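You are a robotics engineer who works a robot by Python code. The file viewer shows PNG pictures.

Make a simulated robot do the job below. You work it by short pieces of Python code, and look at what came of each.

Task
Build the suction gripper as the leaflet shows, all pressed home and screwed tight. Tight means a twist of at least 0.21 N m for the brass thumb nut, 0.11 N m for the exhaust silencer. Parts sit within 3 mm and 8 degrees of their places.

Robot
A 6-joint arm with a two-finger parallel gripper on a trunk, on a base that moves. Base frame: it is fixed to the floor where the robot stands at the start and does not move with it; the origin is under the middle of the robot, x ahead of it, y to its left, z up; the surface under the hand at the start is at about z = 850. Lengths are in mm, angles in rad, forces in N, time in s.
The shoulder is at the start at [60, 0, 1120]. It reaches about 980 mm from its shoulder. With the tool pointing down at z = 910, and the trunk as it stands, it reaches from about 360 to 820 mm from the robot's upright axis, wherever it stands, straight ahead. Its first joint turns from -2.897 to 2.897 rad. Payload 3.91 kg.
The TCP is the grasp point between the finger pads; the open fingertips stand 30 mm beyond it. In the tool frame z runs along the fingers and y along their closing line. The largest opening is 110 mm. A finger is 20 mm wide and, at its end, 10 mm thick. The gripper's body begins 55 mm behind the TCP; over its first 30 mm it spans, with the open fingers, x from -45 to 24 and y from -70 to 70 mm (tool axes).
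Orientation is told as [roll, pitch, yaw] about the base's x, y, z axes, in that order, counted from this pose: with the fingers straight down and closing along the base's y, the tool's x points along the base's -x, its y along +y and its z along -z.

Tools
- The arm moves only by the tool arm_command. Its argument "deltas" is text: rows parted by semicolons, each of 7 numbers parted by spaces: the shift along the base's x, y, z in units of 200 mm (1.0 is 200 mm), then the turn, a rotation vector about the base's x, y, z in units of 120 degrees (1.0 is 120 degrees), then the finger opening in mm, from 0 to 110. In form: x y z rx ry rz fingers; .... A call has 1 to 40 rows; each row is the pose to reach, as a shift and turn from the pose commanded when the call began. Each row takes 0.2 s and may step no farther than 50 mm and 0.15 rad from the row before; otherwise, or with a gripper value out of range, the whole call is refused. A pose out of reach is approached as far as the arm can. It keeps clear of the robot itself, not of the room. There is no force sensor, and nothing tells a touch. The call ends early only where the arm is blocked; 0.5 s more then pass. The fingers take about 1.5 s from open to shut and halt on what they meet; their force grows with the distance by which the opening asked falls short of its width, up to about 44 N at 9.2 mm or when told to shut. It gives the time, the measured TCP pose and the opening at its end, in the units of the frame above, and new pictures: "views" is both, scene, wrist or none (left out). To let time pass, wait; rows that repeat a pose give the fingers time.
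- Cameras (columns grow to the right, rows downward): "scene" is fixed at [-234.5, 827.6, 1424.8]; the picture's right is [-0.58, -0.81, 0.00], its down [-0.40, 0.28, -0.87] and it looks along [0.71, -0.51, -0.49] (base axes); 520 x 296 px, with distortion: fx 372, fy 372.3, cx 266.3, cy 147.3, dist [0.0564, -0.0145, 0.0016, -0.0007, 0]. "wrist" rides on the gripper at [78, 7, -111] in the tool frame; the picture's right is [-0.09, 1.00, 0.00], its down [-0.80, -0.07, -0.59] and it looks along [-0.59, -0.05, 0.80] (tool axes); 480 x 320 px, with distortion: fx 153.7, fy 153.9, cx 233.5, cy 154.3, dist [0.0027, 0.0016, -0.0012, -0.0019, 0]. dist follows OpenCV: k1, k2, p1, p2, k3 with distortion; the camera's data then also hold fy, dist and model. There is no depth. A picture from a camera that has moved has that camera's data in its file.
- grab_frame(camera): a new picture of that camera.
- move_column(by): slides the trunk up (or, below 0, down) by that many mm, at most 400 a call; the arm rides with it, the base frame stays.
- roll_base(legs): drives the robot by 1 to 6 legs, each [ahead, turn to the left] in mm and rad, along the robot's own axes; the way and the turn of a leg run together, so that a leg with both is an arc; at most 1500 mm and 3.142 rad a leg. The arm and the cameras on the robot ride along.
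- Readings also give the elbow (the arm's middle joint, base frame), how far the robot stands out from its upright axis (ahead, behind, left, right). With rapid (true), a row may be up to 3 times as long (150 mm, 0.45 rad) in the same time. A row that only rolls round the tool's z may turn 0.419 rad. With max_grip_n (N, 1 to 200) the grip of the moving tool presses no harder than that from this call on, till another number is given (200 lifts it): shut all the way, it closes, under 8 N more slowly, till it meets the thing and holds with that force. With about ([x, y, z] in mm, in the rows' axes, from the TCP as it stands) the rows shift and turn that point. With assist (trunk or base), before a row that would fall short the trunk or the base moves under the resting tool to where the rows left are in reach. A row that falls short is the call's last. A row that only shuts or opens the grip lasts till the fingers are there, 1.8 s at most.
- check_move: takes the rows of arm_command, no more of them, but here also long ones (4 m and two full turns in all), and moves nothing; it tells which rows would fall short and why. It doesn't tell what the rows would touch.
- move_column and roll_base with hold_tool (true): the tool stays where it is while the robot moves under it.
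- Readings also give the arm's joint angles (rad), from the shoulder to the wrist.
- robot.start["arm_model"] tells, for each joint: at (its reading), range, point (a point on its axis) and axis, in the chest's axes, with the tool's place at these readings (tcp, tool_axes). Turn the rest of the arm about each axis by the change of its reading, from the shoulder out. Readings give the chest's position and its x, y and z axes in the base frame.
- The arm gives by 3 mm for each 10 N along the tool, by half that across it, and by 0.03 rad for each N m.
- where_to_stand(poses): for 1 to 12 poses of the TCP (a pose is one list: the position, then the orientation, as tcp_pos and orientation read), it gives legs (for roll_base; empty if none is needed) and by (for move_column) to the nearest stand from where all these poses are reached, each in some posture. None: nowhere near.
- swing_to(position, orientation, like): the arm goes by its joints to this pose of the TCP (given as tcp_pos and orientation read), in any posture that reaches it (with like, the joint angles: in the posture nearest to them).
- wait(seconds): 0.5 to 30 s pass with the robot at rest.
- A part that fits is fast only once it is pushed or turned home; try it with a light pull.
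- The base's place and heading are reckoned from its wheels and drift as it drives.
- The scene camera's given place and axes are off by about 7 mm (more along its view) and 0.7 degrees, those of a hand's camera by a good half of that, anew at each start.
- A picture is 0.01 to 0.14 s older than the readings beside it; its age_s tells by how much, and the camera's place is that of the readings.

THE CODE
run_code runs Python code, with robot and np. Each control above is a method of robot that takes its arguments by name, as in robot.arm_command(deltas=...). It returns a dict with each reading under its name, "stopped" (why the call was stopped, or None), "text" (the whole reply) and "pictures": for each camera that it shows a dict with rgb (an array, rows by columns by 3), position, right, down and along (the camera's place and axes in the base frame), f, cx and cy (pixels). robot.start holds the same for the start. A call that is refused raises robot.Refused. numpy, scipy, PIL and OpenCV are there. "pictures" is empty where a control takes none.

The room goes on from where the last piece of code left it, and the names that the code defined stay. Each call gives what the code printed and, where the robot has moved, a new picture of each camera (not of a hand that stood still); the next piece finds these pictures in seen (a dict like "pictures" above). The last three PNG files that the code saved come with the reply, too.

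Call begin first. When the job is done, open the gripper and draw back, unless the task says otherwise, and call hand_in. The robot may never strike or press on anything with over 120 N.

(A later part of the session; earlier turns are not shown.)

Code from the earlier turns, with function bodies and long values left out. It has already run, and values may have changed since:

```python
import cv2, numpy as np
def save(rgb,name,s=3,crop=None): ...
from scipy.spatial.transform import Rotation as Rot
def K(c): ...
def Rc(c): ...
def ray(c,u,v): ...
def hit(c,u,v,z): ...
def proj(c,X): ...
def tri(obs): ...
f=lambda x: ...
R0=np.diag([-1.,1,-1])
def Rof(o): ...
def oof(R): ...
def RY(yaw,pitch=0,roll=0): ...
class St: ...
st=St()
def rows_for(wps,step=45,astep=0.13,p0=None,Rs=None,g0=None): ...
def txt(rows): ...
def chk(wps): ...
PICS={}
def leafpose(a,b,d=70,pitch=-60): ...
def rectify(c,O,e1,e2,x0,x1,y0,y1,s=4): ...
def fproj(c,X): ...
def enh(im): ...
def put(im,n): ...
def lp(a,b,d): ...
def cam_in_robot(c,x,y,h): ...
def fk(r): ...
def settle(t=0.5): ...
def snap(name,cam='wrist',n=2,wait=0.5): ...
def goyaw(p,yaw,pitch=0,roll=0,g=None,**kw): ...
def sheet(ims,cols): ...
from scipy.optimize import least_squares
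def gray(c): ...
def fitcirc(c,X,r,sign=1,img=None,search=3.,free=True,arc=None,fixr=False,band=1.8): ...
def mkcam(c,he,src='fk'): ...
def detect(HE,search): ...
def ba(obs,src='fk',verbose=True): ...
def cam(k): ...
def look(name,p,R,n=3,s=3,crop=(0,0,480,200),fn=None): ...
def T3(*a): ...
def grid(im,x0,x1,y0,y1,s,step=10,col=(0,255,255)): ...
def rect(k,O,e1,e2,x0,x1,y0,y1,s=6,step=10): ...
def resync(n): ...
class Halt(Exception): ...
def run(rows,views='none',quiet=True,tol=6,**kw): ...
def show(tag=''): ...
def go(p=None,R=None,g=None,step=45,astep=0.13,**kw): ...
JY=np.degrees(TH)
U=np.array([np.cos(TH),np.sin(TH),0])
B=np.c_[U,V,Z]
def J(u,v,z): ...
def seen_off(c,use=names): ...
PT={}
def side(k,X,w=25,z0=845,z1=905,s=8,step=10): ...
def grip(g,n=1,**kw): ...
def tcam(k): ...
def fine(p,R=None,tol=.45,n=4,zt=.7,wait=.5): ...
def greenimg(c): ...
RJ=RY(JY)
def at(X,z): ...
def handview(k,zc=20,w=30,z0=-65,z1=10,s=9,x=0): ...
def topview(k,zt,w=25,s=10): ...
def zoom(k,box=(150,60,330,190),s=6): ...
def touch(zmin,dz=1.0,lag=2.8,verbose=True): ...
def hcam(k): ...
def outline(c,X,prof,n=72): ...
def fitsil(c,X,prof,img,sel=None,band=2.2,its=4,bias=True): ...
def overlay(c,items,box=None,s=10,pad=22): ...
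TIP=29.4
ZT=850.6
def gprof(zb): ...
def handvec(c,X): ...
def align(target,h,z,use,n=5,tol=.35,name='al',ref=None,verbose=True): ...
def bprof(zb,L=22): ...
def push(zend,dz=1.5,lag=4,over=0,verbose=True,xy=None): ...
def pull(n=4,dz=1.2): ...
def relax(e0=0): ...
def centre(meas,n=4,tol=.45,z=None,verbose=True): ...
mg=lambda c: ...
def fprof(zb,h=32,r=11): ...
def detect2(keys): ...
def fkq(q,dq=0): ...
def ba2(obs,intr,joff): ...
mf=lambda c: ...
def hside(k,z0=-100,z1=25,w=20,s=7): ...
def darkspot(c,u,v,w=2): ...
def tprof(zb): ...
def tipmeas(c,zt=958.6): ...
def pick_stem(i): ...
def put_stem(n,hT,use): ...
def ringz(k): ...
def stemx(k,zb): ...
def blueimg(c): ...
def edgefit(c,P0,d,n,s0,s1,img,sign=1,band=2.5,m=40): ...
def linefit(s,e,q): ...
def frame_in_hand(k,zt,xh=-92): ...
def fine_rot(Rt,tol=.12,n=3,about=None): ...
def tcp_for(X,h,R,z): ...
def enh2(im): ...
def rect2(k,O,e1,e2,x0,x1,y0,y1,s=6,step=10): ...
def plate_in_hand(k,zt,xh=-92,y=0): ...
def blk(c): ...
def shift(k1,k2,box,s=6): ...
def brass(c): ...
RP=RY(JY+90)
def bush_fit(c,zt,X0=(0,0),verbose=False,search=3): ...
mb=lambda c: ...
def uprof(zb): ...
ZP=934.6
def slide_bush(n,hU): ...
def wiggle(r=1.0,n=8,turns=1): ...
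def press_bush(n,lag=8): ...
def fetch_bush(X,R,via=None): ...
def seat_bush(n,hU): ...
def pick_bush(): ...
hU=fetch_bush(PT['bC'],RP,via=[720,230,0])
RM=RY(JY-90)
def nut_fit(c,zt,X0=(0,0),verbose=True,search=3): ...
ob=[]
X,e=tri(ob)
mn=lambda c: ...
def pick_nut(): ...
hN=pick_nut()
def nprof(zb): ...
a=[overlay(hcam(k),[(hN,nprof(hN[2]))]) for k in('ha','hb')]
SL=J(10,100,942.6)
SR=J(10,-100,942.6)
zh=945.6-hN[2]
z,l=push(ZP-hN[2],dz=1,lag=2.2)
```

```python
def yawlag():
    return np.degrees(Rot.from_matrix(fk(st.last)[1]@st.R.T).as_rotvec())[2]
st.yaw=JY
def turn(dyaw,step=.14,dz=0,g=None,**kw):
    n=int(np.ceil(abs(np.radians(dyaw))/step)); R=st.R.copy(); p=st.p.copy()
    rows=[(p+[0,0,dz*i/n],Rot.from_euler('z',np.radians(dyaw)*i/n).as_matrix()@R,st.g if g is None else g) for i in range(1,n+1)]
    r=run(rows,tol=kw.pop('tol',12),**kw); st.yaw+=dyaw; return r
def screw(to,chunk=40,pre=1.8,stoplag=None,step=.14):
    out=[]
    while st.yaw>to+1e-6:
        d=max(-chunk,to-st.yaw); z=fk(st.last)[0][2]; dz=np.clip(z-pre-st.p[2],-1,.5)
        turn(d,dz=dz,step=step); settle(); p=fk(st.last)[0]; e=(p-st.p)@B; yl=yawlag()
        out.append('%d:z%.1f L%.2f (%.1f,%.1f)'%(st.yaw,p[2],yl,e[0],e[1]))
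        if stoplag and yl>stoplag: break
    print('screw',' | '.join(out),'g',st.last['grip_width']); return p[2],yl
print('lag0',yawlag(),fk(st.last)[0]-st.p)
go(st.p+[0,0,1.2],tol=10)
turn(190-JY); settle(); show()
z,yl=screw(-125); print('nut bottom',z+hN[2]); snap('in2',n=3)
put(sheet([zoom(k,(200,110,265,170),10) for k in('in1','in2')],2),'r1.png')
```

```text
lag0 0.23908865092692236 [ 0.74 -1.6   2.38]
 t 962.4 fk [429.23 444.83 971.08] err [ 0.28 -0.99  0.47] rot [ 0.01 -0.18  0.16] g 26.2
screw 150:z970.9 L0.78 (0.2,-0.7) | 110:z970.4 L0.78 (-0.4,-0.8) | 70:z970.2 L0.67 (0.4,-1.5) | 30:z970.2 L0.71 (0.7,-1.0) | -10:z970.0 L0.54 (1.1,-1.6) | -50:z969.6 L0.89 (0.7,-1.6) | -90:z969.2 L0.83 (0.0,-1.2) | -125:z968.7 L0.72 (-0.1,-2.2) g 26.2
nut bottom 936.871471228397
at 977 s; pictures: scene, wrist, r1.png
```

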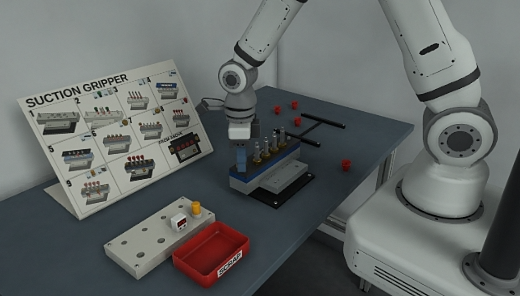

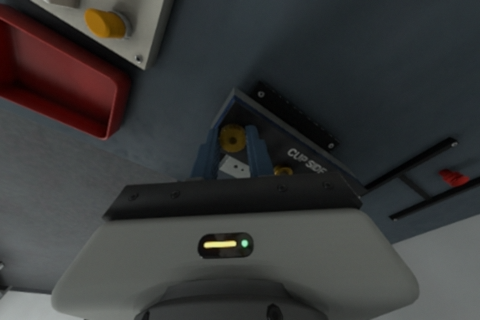

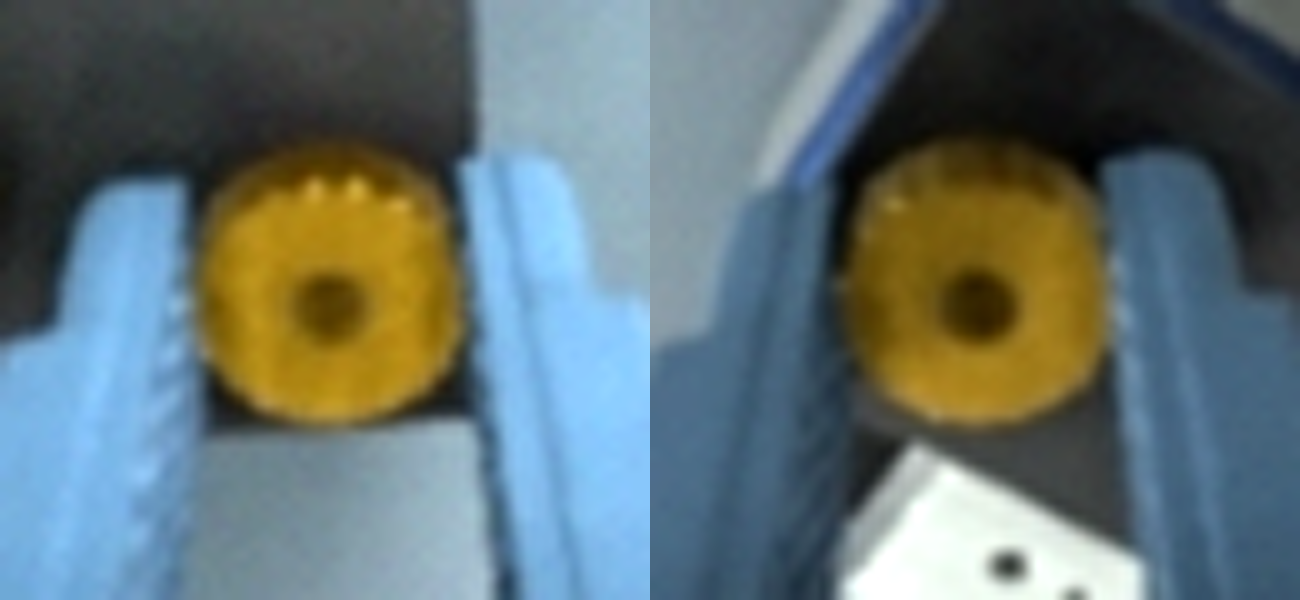

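```python
def regrip(to,gopen=36,base=True):
    relax(); grip(gopen); zc=fk(st.last)[0][2]
    turn(to-st.yaw+(12 if base else 0),step=.35); settle(); a=yawlag()
    if base: turn(-12); settle(); print('free lag ccw %.2f cw %.2f'%(a,yawlag()))
    grip(0,max_grip_n=200); settle(); show('regrip')
regrip(185)
z,yl=screw(-125,chunk=25,stoplag=1.5); print('nut bottom',z+hN[2]); c=snap('in3',n=3); nut_fit(c,hN[2]+14)
put(sheet([zoom(k,(200,110,265,170),10) for k in('in2','in3')],2),'r1.png')
```

```text
free lag ccw 0.01 cw 0.22
regrip t 986.6 fk [429.57 444.4  968.7 ] err [ 0.61 -1.42  0.02] rot [-0.11  0.15  0.21] g 26.1
screw 160:z968.2 L-0.14 (-0.0,-0.9) | 135:z967.4 L-0.04 (-0.1,-1.6) | 110:z968.2 L0.11 (0.5,-1.2) | 85:z968.2 L0.02 (0.5,-1.1) | 60:z968.0 L0.33 (0.8,-1.0) | 35:z967.4 L-0.14 (0.3,-1.5) | 10:z967.4 L0.26 (0.5,-0.8) | -15:z967.5 L0.01 (0.5,-1.3) | -40:z967.5 L0.22 (0.0,-1.2) | -65:z967.4 L0.14 (0.8,-1.7) | -90:z967.4 L0.04 (0.8,-1.7) | -115:z967.1 L0.16 (0.1,-1.2) | -125:z967.4 L0.10 (0.4,-1.7) g 26.6
nut bottom 935.5517353299571
  bore [  0.66   0.03 -17.8 ] 4.06 0.13 rim [  0.89  -0.1  -17.8 ] 13.86 0.43
at 1008 s; pictures: scene, wrist, r1.png
```

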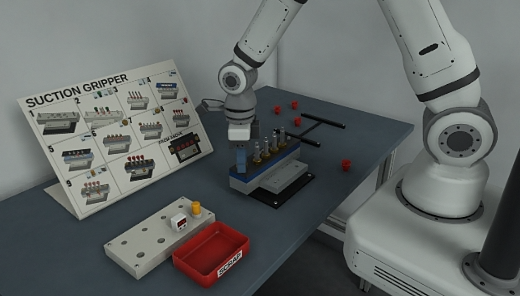

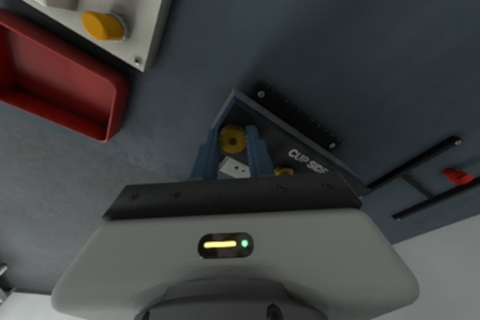

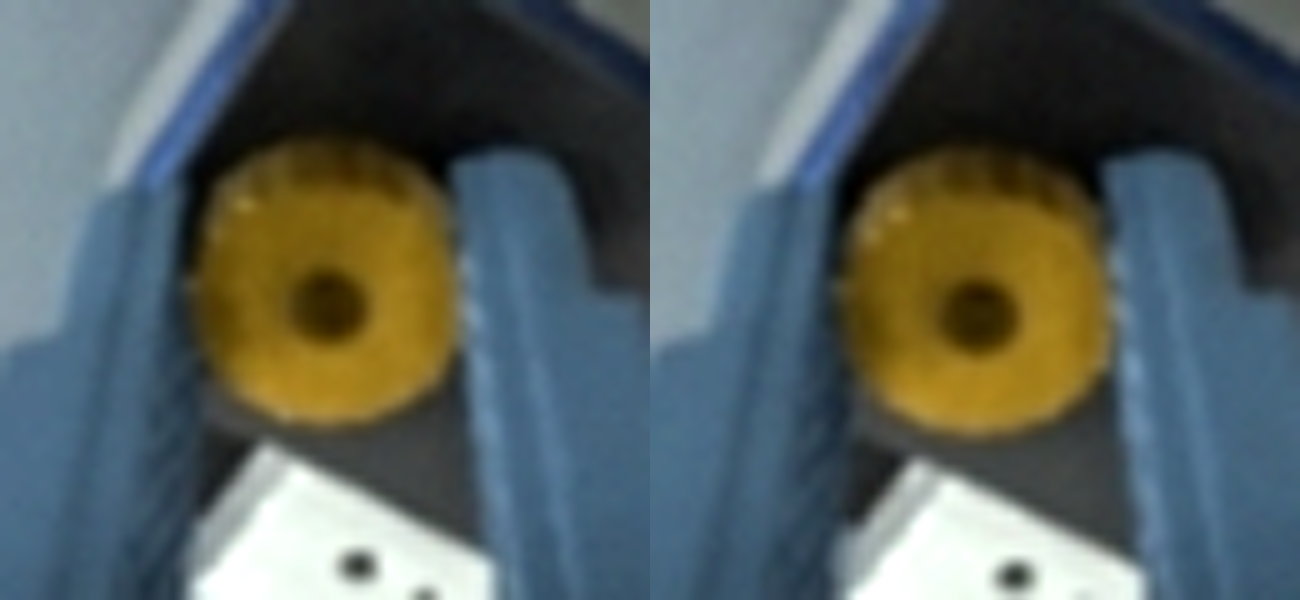

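```python
regrip(185)
z,yl=screw(-125,chunk=20,stoplag=1.3); print('nut bottom',z+hN[2]); c=snap('in4',n=3); nut_fit(c,hN[2]+14)
put(sheet([zoom(k,(200,110,265,170),10) for k in('in3','in4')],2),'r1.png')
```

```text
free lag ccw 0.08 cw -0.01
regrip t 1017.5 fk [429.51 444.62 966.67] err [ 0.55 -1.2  -0.69] rot [ 0.17 -0.14 -0.01] g 26.6
screw 165:z965.8 L-0.02 (-0.1,-1.6) | 145:z965.8 L0.31 (-0.3,-1.0) | 125:z966.2 L0.13 (0.7,-0.8) | 105:z965.8 L0.23 (-0.2,-1.3) | 85:z965.6 L0.12 (0.6,-1.1) | 65:z965.6 L0.11 (0.5,-0.9) | 45:z965.6 L0.02 (1.2,-0.9) | 25:z965.2 L-0.04 (0.2,-1.2) | 5:z965.6 L0.14 (1.2,-0.8) | -15:z965.2 L0.05 (-0.2,-1.1) | -35:z965.6 L0.16 (0.7,-0.8) | -55:z965.2 L-0.00 (0.0,-1.9) | -75:z965.2 L-0.05 (0.0,-1.8) | -95:z964.7 L0.26 (0.6,-1.4) | -115:z964.7 L0.11 (0.5,-1.2) | -125:z964.7 L0.08 (0.9,-1.0) g 26.6
nut bottom 932.9308020126172
  bore [  1.45  -0.09 -17.8 ] 4.13 0.11 rim [  1.56  -0.2  -17.8 ] 13.99 0.35
at 1040 s; pictures: scene, wrist, r1.png
```

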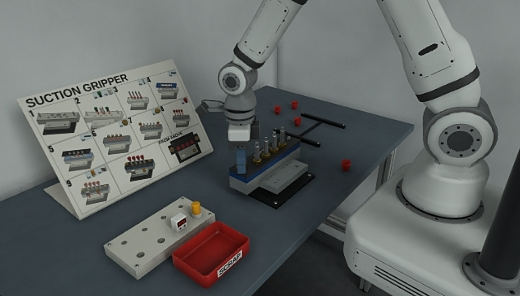

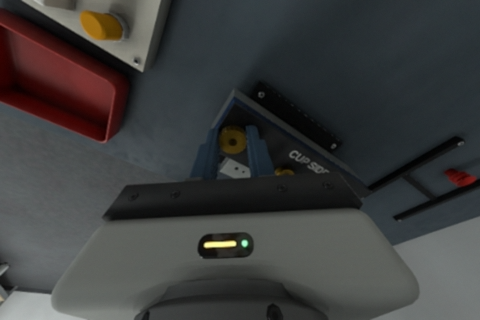

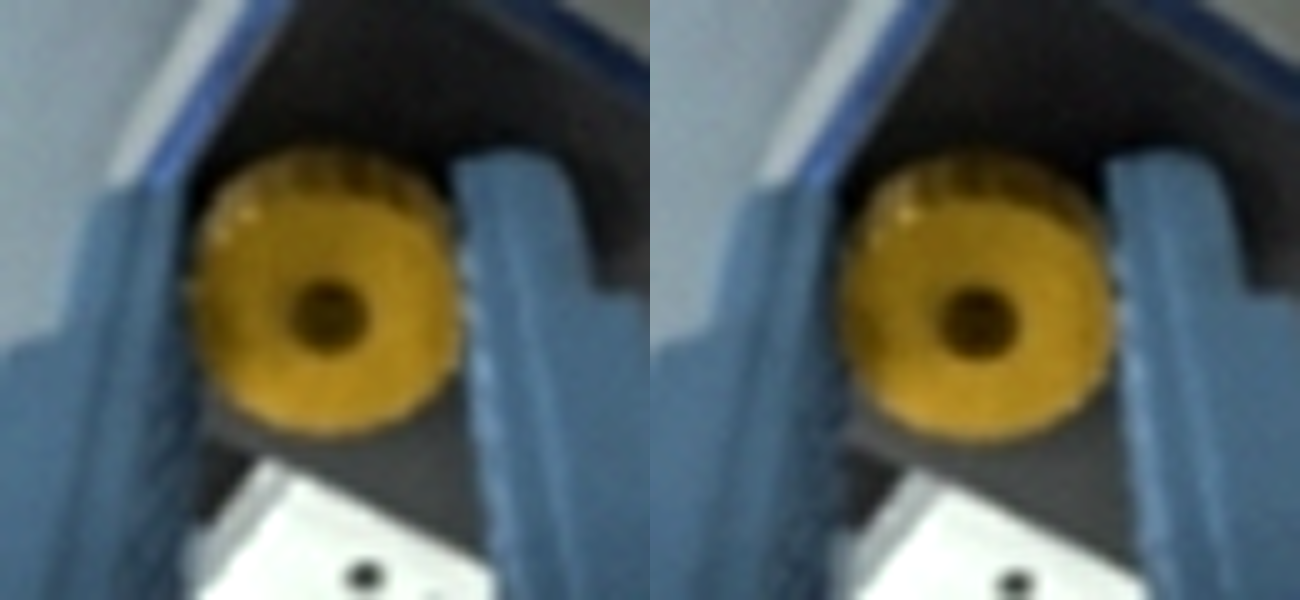

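```python
def feel(X,zstart,zmin,lag=2.5):
    grip(0); fine(at(X,zstart),tol=.9,n=2); z,l=push(zmin,dz=1,lag=lag); relax(); return z-TIP
relax(); grip(36); go(st.p+[0,0,25],step=8); turn(JY-st.yaw,step=.35)
c=snap('n1',n=3); cc=cam('n1'); off=seen_off(cc,['X','p1','p2'])[0]
for zt in(948.6,951,954): print(zt,(fitcirc(cc,at(SL,zt),4,img=cc['rgb'][...,0].astype(float))[0]-off-SL)@B)
t=feel(SL,986,970); print('nut top',t)
go(st.p+[0,0,8],step=4); put(zoom('n1',(190,85,280,160),10),'r1.png')
```

```text
948.6 [ 0.88 -0.38  6.  ]
951 [-0.4  -0.26  8.4 ]
954 [-1.99 -0.1  11.4 ]
push z(lag|du,dv): 984.1(-0.3|-0.2,-0.1) 984.1(0.7|-0.2,-0.1) 982.3(-0.1|0.1,0.0) 981.8(0.5|-0.3,-0.1) 980.5(0.1|-0.3,-0.1) 980.1(0.7|0.8,0.3) 980.1(1.7|0.8,0.3) 980.1(2.7|0.8,0.3) -> z 979.25 lag 1.9 g 0.0
nut top 949.8489337516885
at 1054 s; pictures: scene, wrist, r1.png
```

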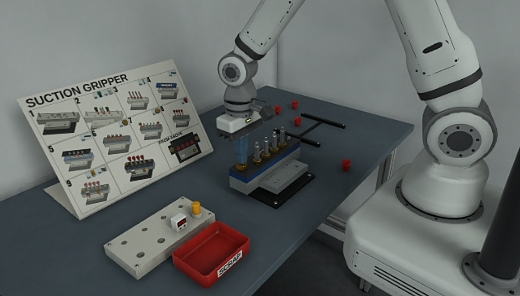

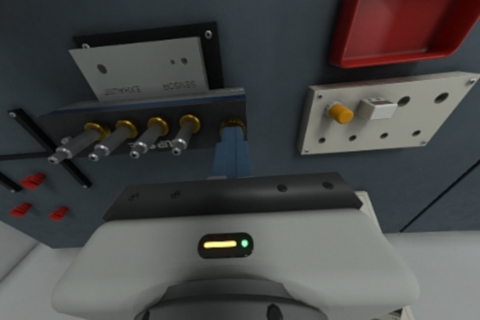

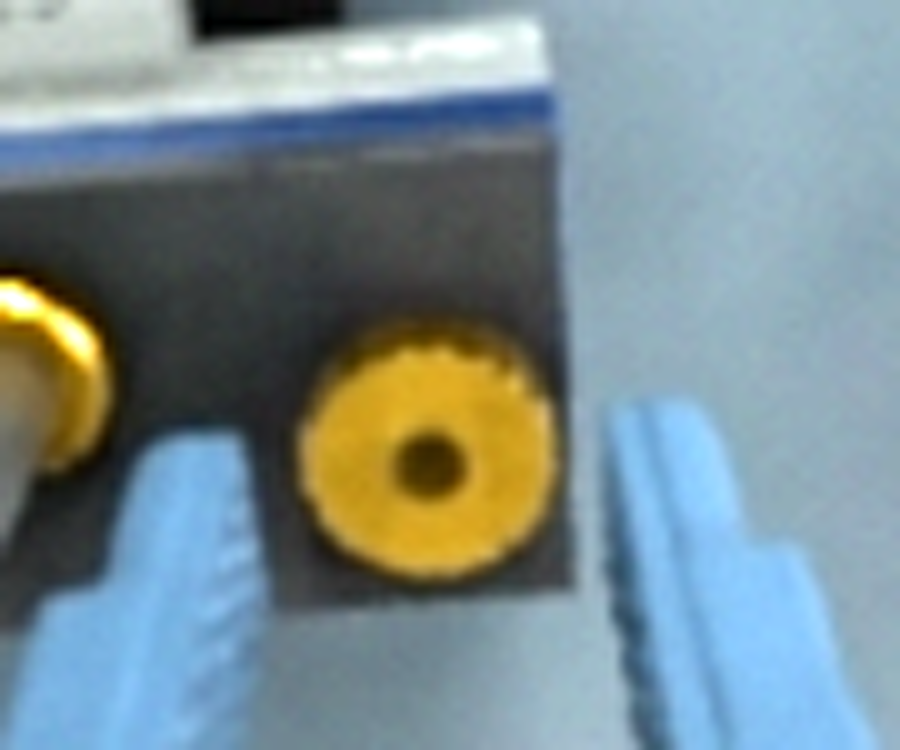

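```python
grip(36); turn(197-st.yaw,step=.35); turn(-12); fine(at(SL,968.5),tol=.6); print('free',yawlag()); grip(0,max_grip_n=200); settle(); show()
z,yl=screw(-125,chunk=31,stoplag=1.3,pre=1.2)
if st.yaw<-124:
    go(st.p+[0,0,1.2]); relax(); grip(36); go(st.p+[0,0,1]); turn(197-st.yaw,step=.35); turn(-12); fine(at(SL,967.8),tol=.6); print('free',yawlag()); grip(0,max_grip_n=200); settle(); show()
    z,yl=screw(-125,chunk=15,stoplag=1.3,pre=1.2)
c=snap('in5',n=3); put(zoom('in5',(200,110,265,170),10),'r1.png')
```

```text
free 0.07348928063826711
 t 1062.4 fk [429.56 444.12 968.24] err [-0.67 -1.18 -1.4 ] rot [-0.1   0.02  0.19] g 26.7
screw 154:z968.2 L0.09 (-1.1,-0.7) | 123:z968.0 L0.17 (-0.8,-1.3) | 92:z967.5 L0.08 (-0.9,-0.9) | 61:z967.5 L0.14 (-1.1,-0.8) | 30:z967.1 L0.20 (-1.2,-1.0) | -1:z967.1 L0.18 (-0.9,-0.4) | -32:z967.4 L0.14 (-0.4,-0.4) | -63:z967.1 L-0.01 (-0.3,-0.9) | -94:z967.1 L0.11 (-0.2,-0.7) | -125:z966.5 L0.06 (-0.7,-0.6) g 26.2
free 0.2576079565203204
 t 1091.4 fk [429.35 443.98 967.06] err [-0.02 -1.1  -1.07] rot [ 0.21 -0.39  0.19] g 26.8
screw 170:z967.1 L0.19 (-0.6,-0.9) | 155:z966.7 L0.05 (0.1,-0.9) | 140:z966.7 L0.15 (-0.3,-1.0) | 125:z967.1 L0.09 (0.5,-0.8) | 110:z966.2 L0.30 (-0.1,-0.0) | 95:z966.5 L-0.03 (-0.1,0.2) | 80:z966.5 L0.20 (0.1,-0.4) | 65:z966.5 L0.31 (0.5,-0.2) | 50:z966.2 L-0.20 (0.8,-0.8) | 35:z966.2 L0.00 (0.9,-1.0) | 20:z966.2 L0.25 (0.7,-0.5) | 5:z965.8 L-0.07 (-0.2,-1.1) | -10:z966.2 L0.10 (0.4,-0.8) | -25:z966.7 L0.23 (0.2,-1.2) | -40:z966.2 L0.31 (-0.4,-1.2) | -55:z965.8 L0.52 (0.1,-1.9) | -70:z965.8 L0.29 (0.4,-1.5) | -85:z966.2 L0.37 (-0.1,-1.4) | -100:z965.8 L0.61 (-0.1,-1.1) | -115:z965.3 L0.73 (-0.7,-1.1) | -125:z965.8 L0.80 (-0.5,-1.2) g 26.4
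at 1118 s; pictures: scene, wrist, r1.png
```

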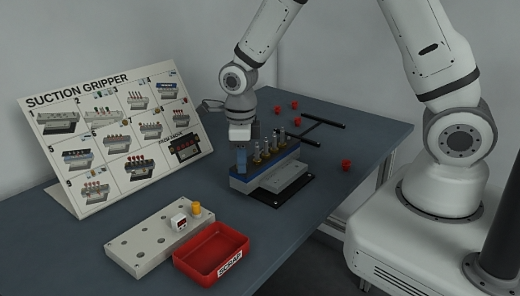

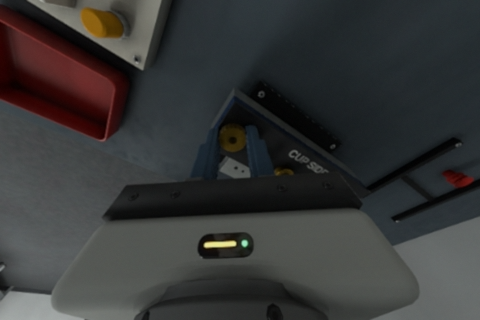

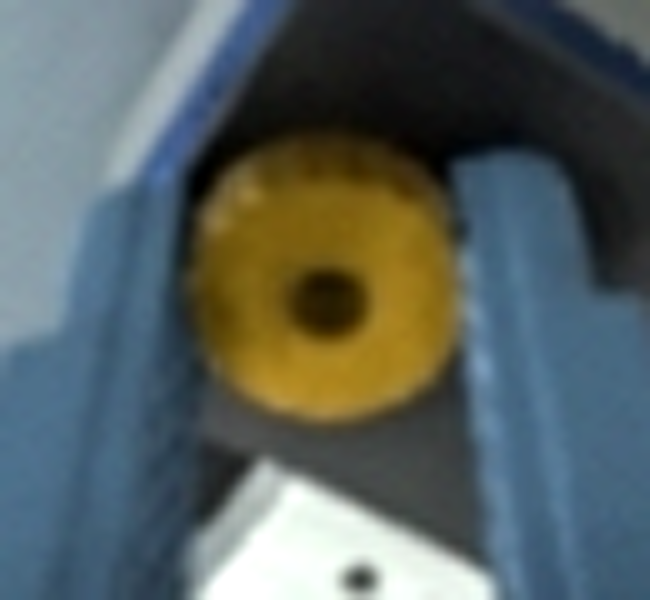

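```python
def yaw_between(k1,k2,z=ZT):
    """true turn of the hand about the vertical between two pictures, from tracked corners"""
    c1,c2=cam(k1),dict(cam(k1)); c2['rgb']=PICS[k2]['rgb']
    g1,g2=[cv2.GaussianBlur(cv2.cvtColor(enh(c['rgb']),cv2.COLOR_RGB2GRAY),(0,0),.8) for c in(c1,c2)]
    m=np.zeros(g1.shape,np.uint8); m[8:165,8:-8]=255; m[112:,170:300]=0
    p1=cv2.goodFeaturesToTrack(g1,150,.02,6,mask=m); p2,ok,_=cv2.calcOpticalFlowPyrLK(g1,g2,p1,None,winSize=(13,13),maxLevel=2)
    p1=p1[ok[:,0]==1,0];p2=p2[ok[:,0]==1,0]
    A=np.array([hit(c1,*p,z)[:2] for p in p1]);Bq=np.array([hit(c1,*p,z)[:2] for p in p2]); cen=c1['fk'][0][:2]
    keep=np.linalg.norm(A-cen,axis=1)<380; A=A[keep]-cen;Bq=Bq[keep]-cen
    def res(x): return (A+np.c_[-A[:,1],A[:,0]]*x[0]+x[1:3]+A*x[3]-Bq).ravel()
    s=least_squares(res,np.zeros(4),loss='cauchy',f_scale=.3); return -np.degrees(s.x[0]),s.x[1:3],len(A)
def release_twist(gopen,tag):
    a=yawlag(); j0=st.last['joint angles'][6]; snap(tag+'a',n=3); grip(gopen); snap(tag+'b',n=3); b=yawlag(); y=yaw_between(tag+'a',tag+'b')
    print('lag loaded %.2f free %.2f, J7 %.3f->%.3f, camera turn %.2f deg'%(a,b,j0,st.last['joint angles'][6],y[0]),y[1:],'=> twist %.2f / %.2f N m'%(np.radians(a-b)/.03,np.radians(-y[0])/.03))
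release_twist(36,'tw')
```

```text
lag loaded 0.62 free -0.15, J7 2.789->2.805, camera turn -0.51 deg (array([-1.36, -0.08]), 20) => twist 0.45 / 0.29 N m
at 1120 s; pictures: scene, wrist
```

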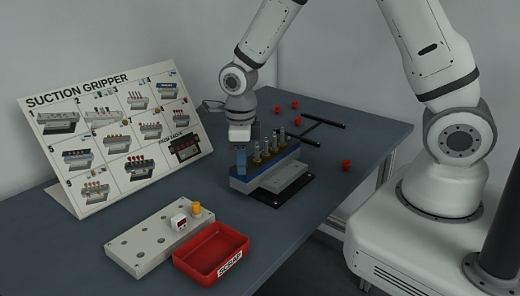

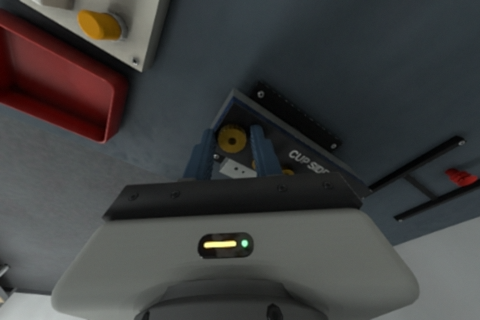

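```python
go(st.p+[0,0,2.5]); turn(JY+40-st.yaw,step=.35); turn(-12); fine(at(SL,967.2),tol=.6); print('free',yawlag()); grip(0,max_grip_n=200); settle(); show()
z,yl=screw(JY+4,chunk=4,stoplag=1.05,pre=.8)
release_twist(36,'tw')
go(st.p+[0,0,25],step=8); c=snap('n1',n=3); cc=cam('n1'); off=seen_off(cc,['X','p1','p2'])[0]
for zt in(948,949,950): print(zt,(fitcirc(cc,at(SL,zt),4,img=cc['rgb'][...,0].astype(float))[0]-off-SL)@B)
```

```text
free 0.14847685971309985
 t 1126.8 fk [430.1  444.38 968.24] err [ 0.47 -1.3   0.11] rot [0.18 0.01 0.15] g 26.9
screw 41:z967.4 L0.58 (-0.1,-0.7) | 37:z967.4 L0.54 (0.3,-1.0) | 33:z967.4 L0.34 (0.7,-1.0) | 29:z967.4 L0.52 (-0.3,-1.2) | 25:z968.0 L0.83 (0.3,-1.2) | 21:z968.0 L0.87 (0.6,-1.2) g 26.3
lag loaded 0.87 free 0.07, J7 0.239->0.253, camera turn -0.59 deg (array([ 0.57, -0.33]), 90) => twist 0.47 / 0.34 N m
948 [ 0.24 -0.23  5.4 ]
949 [-0.28 -0.22  6.4 ]
950 [-0.8  -0.21  7.4 ]
at 1136 s; pictures: scene, wrist
```

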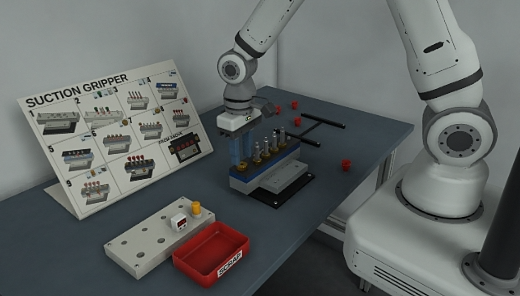

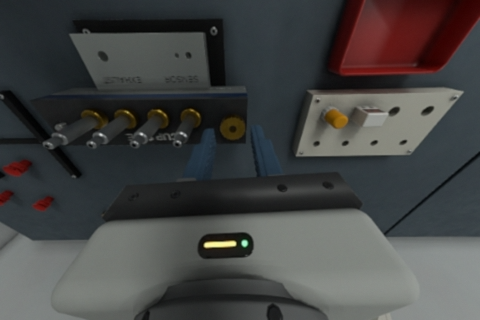

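```python
go(at(st.p,1050),g=42); go(J(60,-60,1050),RJ); st.yaw=JY
chk([(at(PT['nB'],1000),RJ),(at(PT['nB'],883),RJ)])
go(at(PT['nB'],1000)); go(at(PT['nB'],913),step=25)
hN=pick_nut(); print(hN)
a=[overlay(hcam(k),[(hN,nprof(hN[2]))]) for k in('ha','hb')]
go(at(st.p,1000),step=30); go(J(100,-100,1040)); go(at(SR,1040)); zh=945.6-hN[2]; go(at(SR,zh+9),step=15); go(at(SR,zh),step=4)
align(SR,hN,zh,['X','p1','p2'],tol=.4)
z,l=push(ZP-hN[2],dz=1,lag=2.2); print('nut bottom',z+hN[2]); snap('in1',n=3)
put(sheet(a,2),'r1.png')
```

```text
every row is in reach
  bore [ -1.74   0.65 -46.81] 4.09 0.05 rim [ -1.69   0.6  -46.81] 13.76 0.2
centre 0 [-1.74  0.65] z 911.4
  bore [ -0.16   0.37 -47.09] 4.09 0.06 rim [ -0.1    0.34 -47.09] 13.78 0.18
centre 1 [-0.16  0.37] z 911.7
  bore [  0.5    0.32 -17.74] 4.01 0.07 rim [  0.61   0.42 -17.74] 13.84 0.2
centre 0 [0.5  0.32] z 882.3
 t 1146.5 fk [824.32 202.17 883.41] err [ 0.21 -0.37 -0.9 ] rot [-0.16  0.01  0.27] g 26.4
  bore [  1.31   0.28 -18.81] 4.1 0.12 rim [  1.56   0.26 -18.81] 13.81 0.32
  bore [  1.52   0.09 -18.81] 3.99 0.09 rim [  1.6    0.24 -18.81] 13.7 0.37
[  1.31   0.25 -32.81]
align 0 n 3 off [-0.23 -0.02] err [-1.39  1.93] z 977.7 rot [-0.22 -0.02  0.31]
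align 1 n 3 off [-0.16 -0.11] err [-0.47  0.  ] z 977.1 rot [-0.22  0.04  0.37]
align 2 n 3 off [ 0.27 -0.13] err [ 0.25 -0.48] z 978.3 rot [-0.21 -0.07  0.31]
align 3 n 3 off [-0.14  0.21] err [-0.72  0.37] z 979.0 rot [-0.22 -0.02  0.37]
align 4 n 3 off [0.27 0.  ] err [0.44 0.05] z 979.1 rot [-0.21 -0.07  0.37]
push z(lag|du,dv): 977.4(-0.7|0.2,-0.0) 976.5(-0.6|-1.6,-0.4) 975.3(-0.9|-1.3,-0.7) 974.2(-0.9|-1.7,0.3) 973.4(-0.8|-0.6,0.3) 972.3(-0.8|-0.7,0.1) 972.3(0.2|-0.5,0.3) 971.5(0.4|-0.8,0.2) 971.5(1.4|-0.8,0.2) 971.5(2.4|-0.4,0.2) -> z 971.48 lag 2.4 g 25.9
nut bottom 938.6757307582801
at 1166 s; pictures: scene, wrist, r1.png
```

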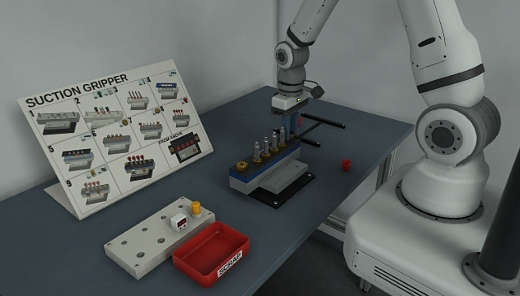

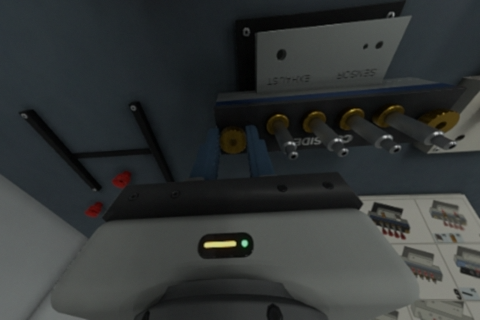

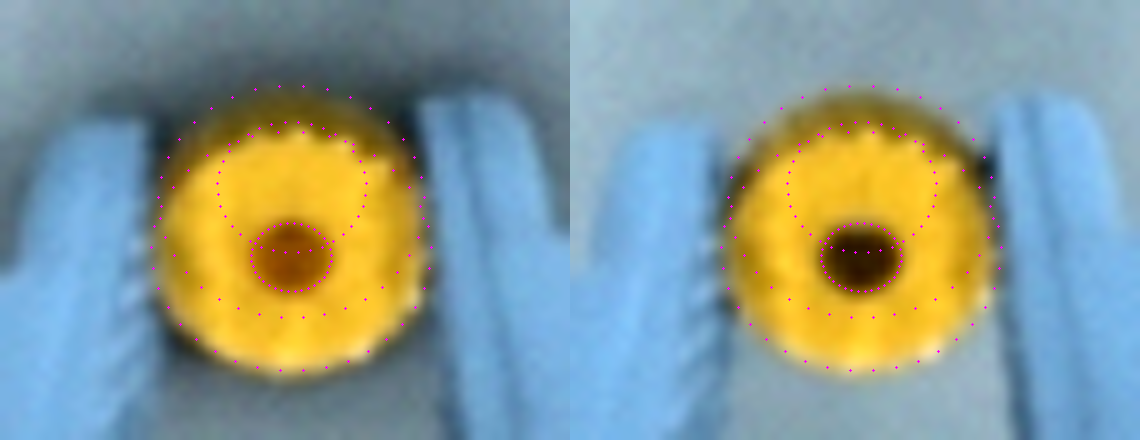

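```python
def turn_about(dyaw,h,dz=0,step=.14):
    n=int(np.ceil(abs(np.radians(dyaw))/step)); R=st.R.copy(); p=st.p.copy(); hv=R@R0@np.array([h[0],h[1]-.25,0]); rows=[]
    for i in range(1,n+1):
        Q=Rot.from_euler('z',np.radians(dyaw)*i/n).as_matrix(); rows.append((p+hv-Q@hv+[0,0,dz*i/n],Q@R,st.g))
    run(rows,tol=12); st.yaw+=dyaw
print(yawlag()); go(st.p+[0,0,.8],tol=10)
for i in range(4):
    turn_about(-38,hN,dz=-.13); settle(); print(st.yaw,fk(st.last)[0][2].round(1),yawlag().round(2))
def stroke(S,zg,top=165,end=-145,chunk=31,stoplag=None,pre=1.2):
    relax(); grip(36); go(st.p+[0,0,1]); turn(top+10-st.yaw,step=.35); turn(-10); fine(at(S,zg),tol=.6); l0=yawlag(); grip(0,max_grip_n=200); settle(); print('free %.2f gripped %.2f'%(l0,yawlag()))
    return screw(end,chunk=chunk,stoplag=stoplag,pre=pre)
stroke(SR,972); stroke(SR,971); stroke(SR,970)
relax(); grip(36); go(st.p+[0,0,25],step=8); turn(JY-st.yaw,step=.35)
def nut_height(S):
    c=snap('n1',n=3); cc=cam('n1'); off=seen_off(cc,['X','p1','p2'])[0]
    e=[((fitcirc(cc,at(S,zt),4,img=cc['rgb'][...,0].astype(float))[0]-off-S)@B) for zt in(948,951)]
    zt=948+3*e[0][0]/(e[0][0]-e[1][0]); print('nut top by camera',round(zt,2),'dv',e[0][1].round(2)); return zt
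nut_height(SR); put(zoom('n1',(190,85,280,160),10),'r1.png')
```

```text
0.34529660727457495
-20.641724497585486 971.5 0.11
-58.641724497585486 971.2 0.14
-96.64172449758549 971.4 0.15
-134.64172449758547 971.2 0.08
free 0.12 gripped 0.12
screw 134:z971.4 L-0.09 (-0.0,-1.6) | 103:z971.2 L-0.20 (-0.3,-1.6) | 72:z971.2 L0.02 (0.0,-1.8) | 41:z971.5 L-0.01 (-0.2,-1.3) | 10:z971.5 L-0.20 (-0.2,-1.6) | -21:z971.2 L0.13 (0.0,-1.8) | -52:z971.2 L0.10 (-0.4,-1.8) | -83:z971.0 L-0.04 (0.1,-1.4) | -114:z971.4 L0.05 (0.4,-1.5) | -145:z971.0 L-0.03 (-0.6,-1.8) g 26.3
free -0.10 gripped -0.10
screw 134:z971.4 L0.37 (0.0,-1.5) | 103:z971.4 L0.26 (0.5,-1.2) | 72:z970.6 L-0.01 (0.1,-1.3) | 41:z971.0 L-0.10 (-0.0,-1.8) | 10:z971.0 L0.28 (0.5,-1.3) | -21:z970.7 L-0.12 (0.3,-2.2) | -52:z970.3 L0.21 (-0.4,-2.4) | -83:z970.7 L-0.17 (0.7,-2.1) | -114:z970.3 L-0.18 (-0.7,-2.1) | -145:z970.7 L0.03 (-0.1,-1.8) g 26.5
free 0.30 gripped -0.16
screw 134:z969.3 L0.16 (-0.4,-2.0) | 103:z969.3 L-0.11 (0.0,-1.9) | 72:z969.3 L-0.11 (0.2,-1.1) | 41:z969.0 L-0.19 (-0.0,-1.6) | 10:z969.0 L0.14 (0.4,-1.8) | -21:z969.4 L0.19 (0.4,-1.1) | -52:z968.6 L0.17 (0.1,-1.2) | -83:z969.0 L-0.19 (1.0,-1.7) | -114:z969.0 L0.10 (0.6,-1.6) | -145:z969.0 L0.14 (0.4,-1.8) g 26.8
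nut top by camera 950.14 dv -0.17
at 1257 s; pictures: scene, wrist, r1.png
```

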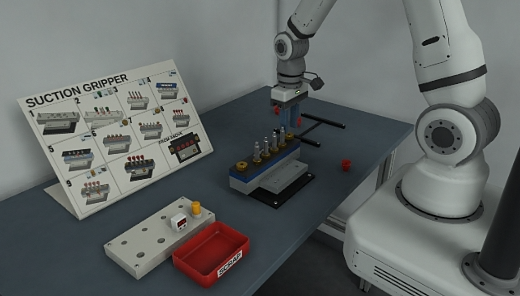

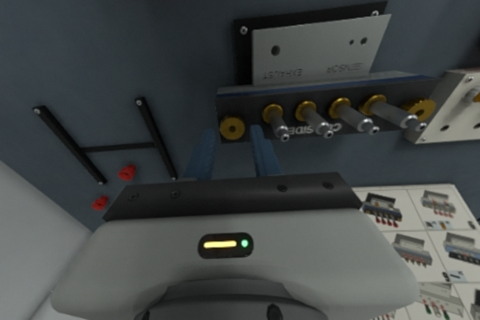

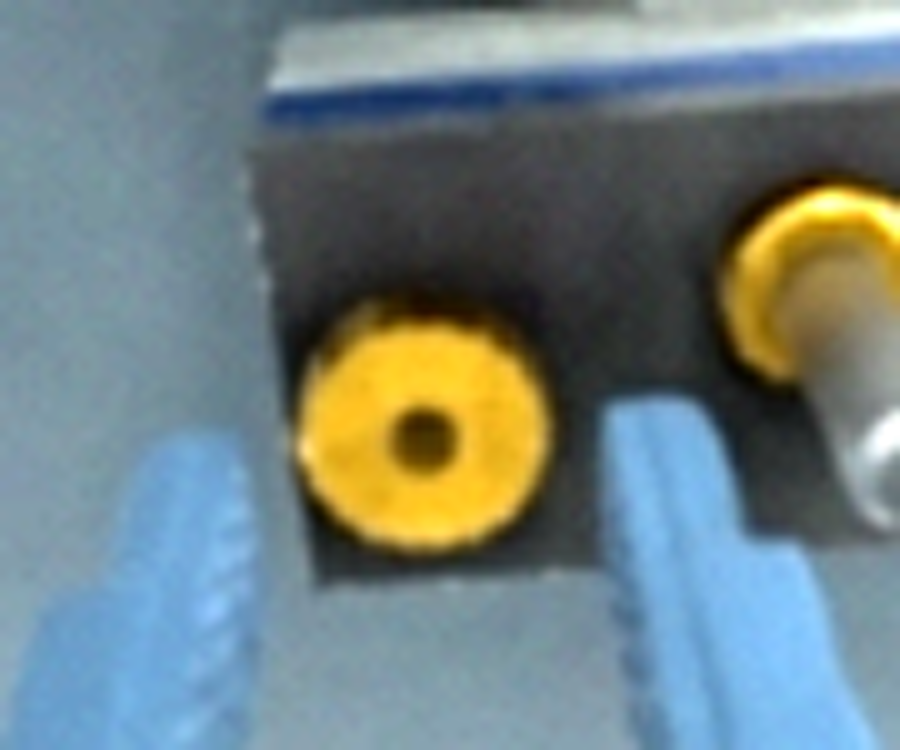

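```python
z,yl=stroke(SR,968.8,stoplag=.7)
if yl<.7: z,yl=stroke(SR,967.8,chunk=15,stoplag=.75,pre=1)
print(st.yaw,yl)
```

```text
free 0.31 gripped 0.42
screw 134:z968.5 L0.02 (-0.2,-1.5) | 103:z968.5 L-0.24 (0.1,-1.2) | 72:z968.2 L0.18 (0.8,-1.1) | 41:z968.2 L0.26 (0.7,-1.5) | 10:z968.2 L-0.12 (1.3,-2.2) | -21:z967.8 L-0.00 (0.7,-2.0) | -52:z968.2 L-0.20 (0.9,-1.9) | -83:z968.0 L-0.05 (1.1,-2.1) | -114:z967.8 L-0.18 (0.7,-2.4) | -145:z967.3 L0.09 (0.2,-1.7) g 26.3
free -0.04 gripped -0.04
screw 150:z967.3 L0.08 (0.3,-1.2) | 135:z967.3 L-0.03 (0.3,-1.0) | 120:z967.8 L-0.09 (1.3,-1.2) | 105:z967.8 L0.30 (1.3,-1.0) | 90:z967.3 L0.31 (0.7,-1.6) | 75:z967.3 L0.39 (0.9,-1.1) | 60:z966.9 L0.36 (0.1,-2.0) | 45:z966.9 L0.48 (0.6,-1.9) | 30:z966.9 L0.82 (-0.6,-1.6) g 26.2
30.0 0.8184642087708243
at 1303 s; pictures: scene, wrist
```

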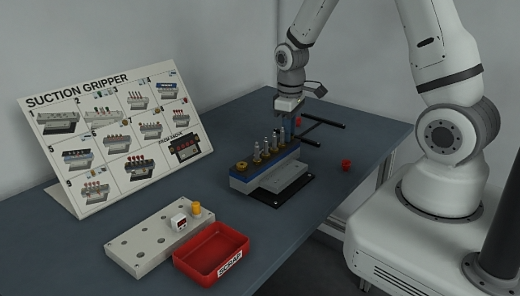

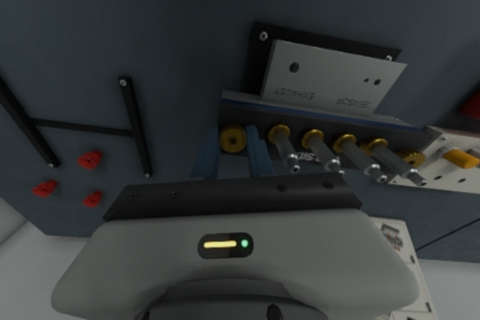

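```python
z,yl=screw(2,chunk=4,stoplag=1.05,pre=.8)
release_twist(36,'tw')
go(st.p+[0,0,25],step=8); turn(JY-st.yaw); nut_height(SR)
go(at(st.p,1050)); look('n2',J(20,0,1050),RJ,fn='r1.png')
```

```text
screw 26:z966.9 L0.96 (0.3,-1.2) | 22:z966.6 L0.87 (0.1,-1.4) | 18:z966.9 L0.61 (-0.2,-1.7) | 14:z966.4 L0.94 (0.0,-1.8) | 10:z966.4 L0.90 (0.1,-1.4) | 6:z966.9 L0.65 (0.6,-1.6) | 2:z966.6 L0.42 (0.1,-1.5) g 26.5
lag loaded 0.42 free 0.20, J7 0.110->0.127, camera turn -0.05 deg (array([0.74, 0.17]), 65) => twist 0.12 / 0.03 N m
nut top by camera 948.42 dv 0.07
at 1317 s; pictures: scene, wrist, r1.png
```

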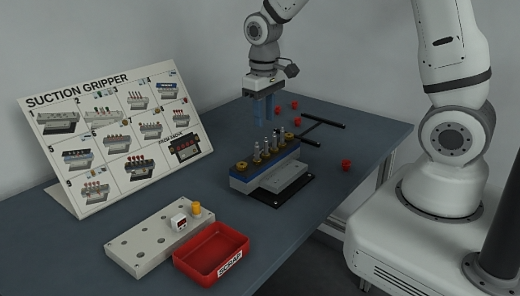

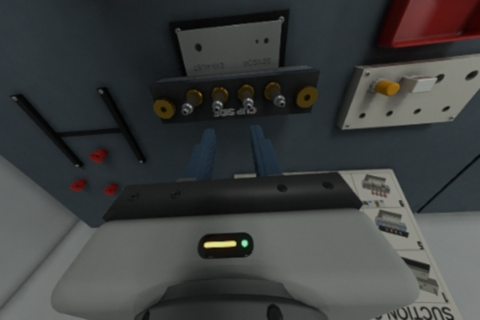

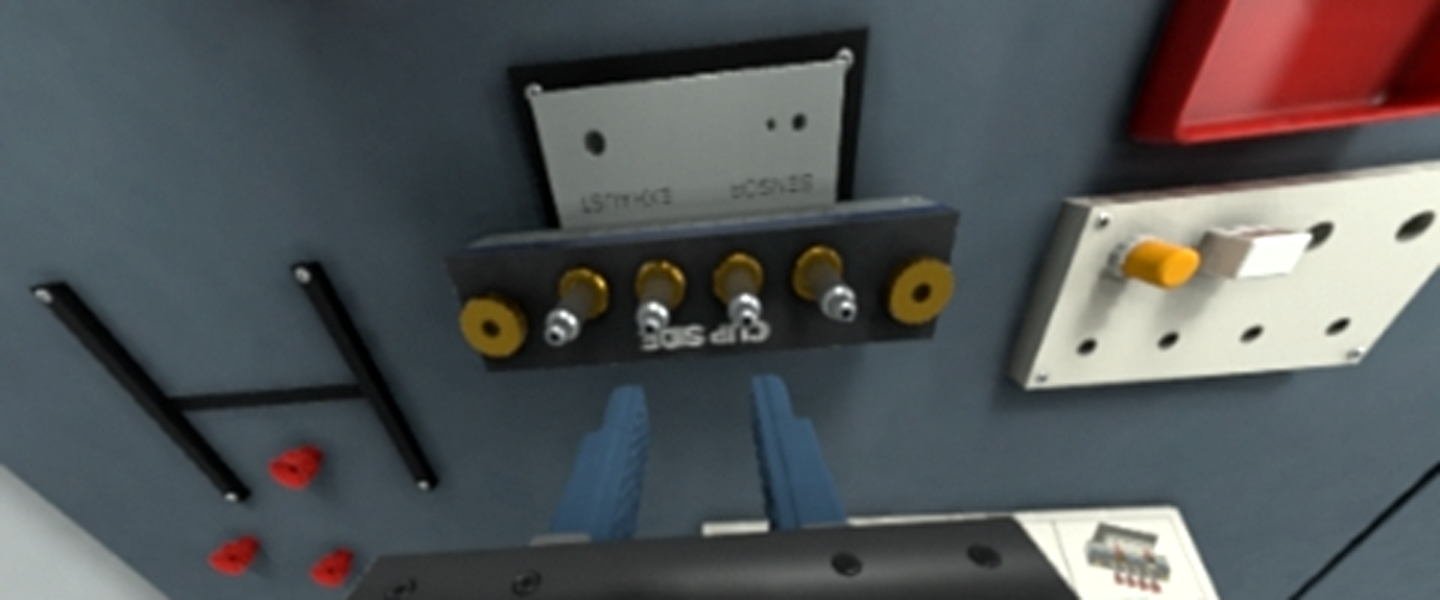

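```python
def redimg(c): x=c['rgb'].astype(float); return x[...,0]-x[...,1]
X,e=T3(('m5',706,147),('c7',106*3+1,14*3+1),('bo',421*3+1,103*3+1)); print(X,e); PT['cupD']=X
go(J(100,-200,1050),RJ,g=42)
Rs=RY(JY,-45); ps=at(PT['cupC']-50*U,905); chk([(at(ps,960),Rs),(ps,Rs)])
go(at(ps,970),Rs); look('cs',ps+[0,0,15],Rs,n=4); print(cam('cs')['position'])
go(at(ps,980)); go(at(PT['cupC'],990),RJ)
put(sheet([side('cs',PT['cupC'],w=20,z0=840,z1=890,s=14,step=5),side('bo',PT['cupD'],w=20,z0=840,z1=890,s=14,step=5)],2),'r1.png')
```

```text
[364.14 141.01 862.62] [[3.7, -4.8], [-11.4, -2.7], [-14.4, 2.3]]
every row is in reach
[619.41  17.08 942.11]
at 1324 s; pictures: scene, wrist, r1.png
```

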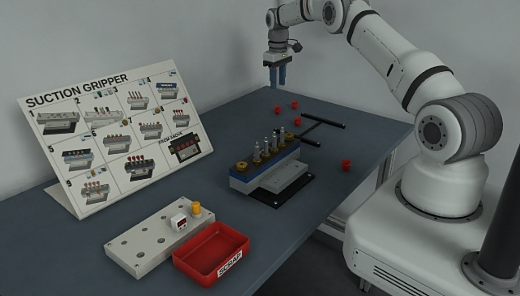

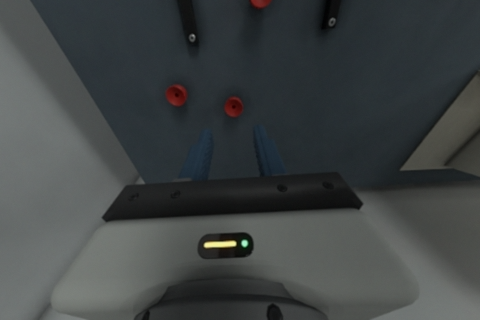

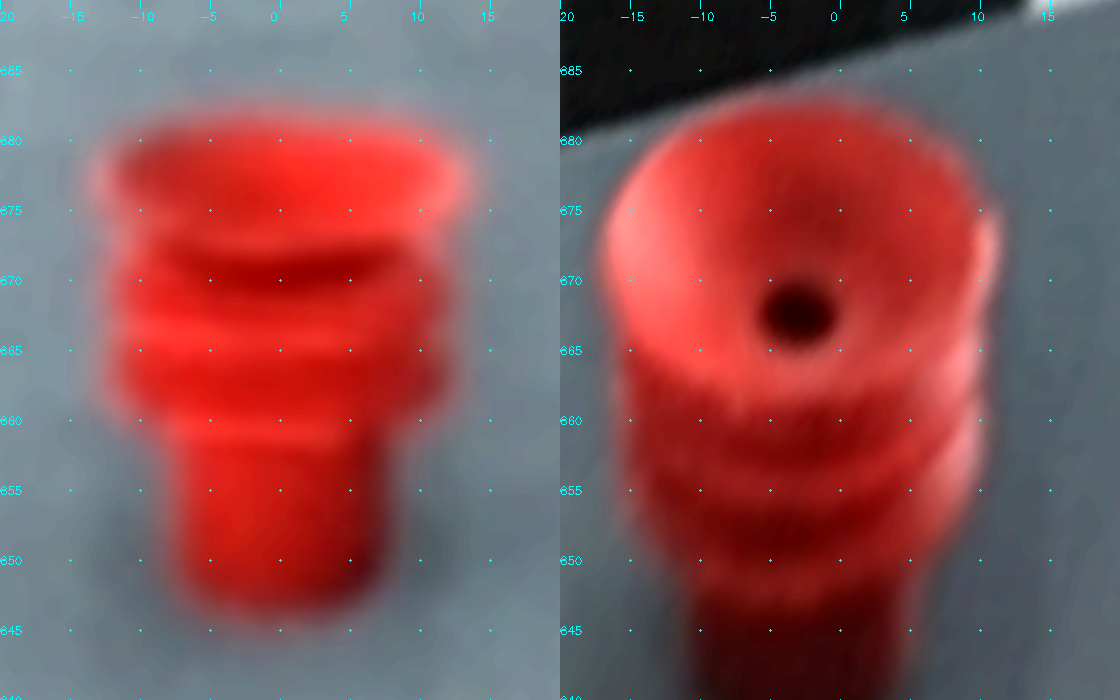

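```python
def cprof(zb,h=27.5): return [(7.6,zb),(12.2,zb+13),(12.2,zb+19.5),(13.1,zb+h)]
PT['cupD']=hit(cam('m5'),f(706),f(147),878)
for n,ks in dict(cupD=('m5','bo','n2','c7','hb'),cupC=('cs','m1','m2'),cupA=('m2','m3','b0'),cupB=('m2','m1')).items():
    for k in ks:
        u,v=fproj(cam(k),PT[n])[0]
        if 15<u<465 and 14<v<150: print(n,k,fitsil(cam(k),PT[n],cprof(ZT),redimg(PICS[k]),band=3))
def cup_fit(c,zb,X0=(0,0),held=False):
    hc=hcam(c); r=fitsil(hc,X0,cprof(zb),redimg(c),band=3); 
    top=fitsil(hc,r[0],cprof(zb),redimg(c),sel=lambda N,P:(P[:,2]>zb+25)&(N[:,0]>.45),bias=False)
    bot=fitsil(hc,r[0],cprof(zb),redimg(c),sel=lambda N,P:(P[:,2]<zb+14)&(N[:,0]<-.6),bias=False)
    print('  cup',r,'top',top[0],'low',bot[0]); return r[0]
mc=lambda c: cup_fit(c,ZT-c['fk'][0][2])
def pick_cup():
    centre(mc,n=3,tol=.7); go(at(st.p,st.p[2]-(fk(st.last)[0][2]-889)),step=8); h,c=centre(mc,z=889,tol=.45,n=5)
    grip(0,max_grip_n=200); c=snap('ha',n=3); show(); zb=ZT-c['fk'][0][2]; h=cup_fit(c,zb)
    if not 20<st.last['grip_width']<28: raise Halt('grip')
    go(st.p+[0,0,10],step=4); go(st.p+[0,0,30],step=12); c=snap('hb',n=4); h=cup_fit(c,zb)
    return np.array([h[0],.25,zb])
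go(at(PT['cupC'],915),step=25)
hC=pick_cup(); print(hC)
put(sheet([overlay(hcam(k),[(hC,cprof(hC[2]))]) for k in('ce','ha','hb')],3),'r1.png')
```

```text
cupD m5 (array([370.14, 137.33]), np.float64(0.53), 0.1)
cupD bo (array([370.57, 137.45]), np.float64(0.11), 0.2)
cupC cs (array([797.48,  67.15]), np.float64(-0.24), 0.16)
cupC m1 (array([799.33,  67.26]), np.float64(-0.01), 0.19)
cupC m2 (array([797.86,  67.2 ]), np.float64(0.03), 0.14)
cupA m2 (array([674.02,  69.35]), np.float64(0.41), 0.13)
cupA m3 (array([676.02,  69.03]), np.float64(-0.02), 0.22)
cupA b0 (array([675.28,  69.77]), np.float64(-0.12), 0.29)
cupB m2 (array([799.11, -16.07]), np.float64(0.05), 0.09)
cupB m1 (array([800.58, -15.82]), np.float64(0.03), 0.18)
  cup (array([1.69, 0.84]), np.float64(0.16), 0.12) top [1.86 0.69] low [1.54 0.99]
centre 0 [1.69 0.84] z 913.8
  cup (array([-0.34,  0.35]), np.float64(0.13), 0.09) top [-0.16  0.21] low [-0.49  0.38]
centre 1 [-0.34  0.35] z 913.6
  cup (array([-0.8 ,  0.88]), np.float64(0.1), 0.16) top [-0.7   0.81] low [-0.93  0.96]
centre 0 [-0.8   0.88] z 889.5
  cup (array([0.33, 0.74]), np.float64(0.04), 0.18) top [0.34 0.74] low [0.28 0.81]
centre 1 [0.33 0.74] z 889.3
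  cup (array([0.33, 0.76]), np.float64(0.05), 0.19) top [0.36 0.75] low [0.26 0.83]
centre 2 [0.33 0.76] z 889.3
  cup (array([-0.38,  0.1 ]), np.float64(0.13), 0.24) top [-0.25  0.07] low [-0.43  0.38]
centre 3 [-0.38  0.1 ] z 889.5
 t 1333.0 fk [799.96  66.64 889.5 ] err [ 0.47 -2.7  -0.02] rot [0.01 0.07 0.03] g 24.2
  cup (array([-0.88,  0.14]), np.float64(0.11), 0.2) top [-0.67  0.1 ] low [-1.06  0.34]
  cup (array([-1.01,  0.1 ]), np.float64(0.05), 0.22) top [-0.85  0.03] low [-1.3   0.43]
[ -1.01   0.25 -38.9 ]
at 1336 s; pictures: scene, wrist, r1.png
```

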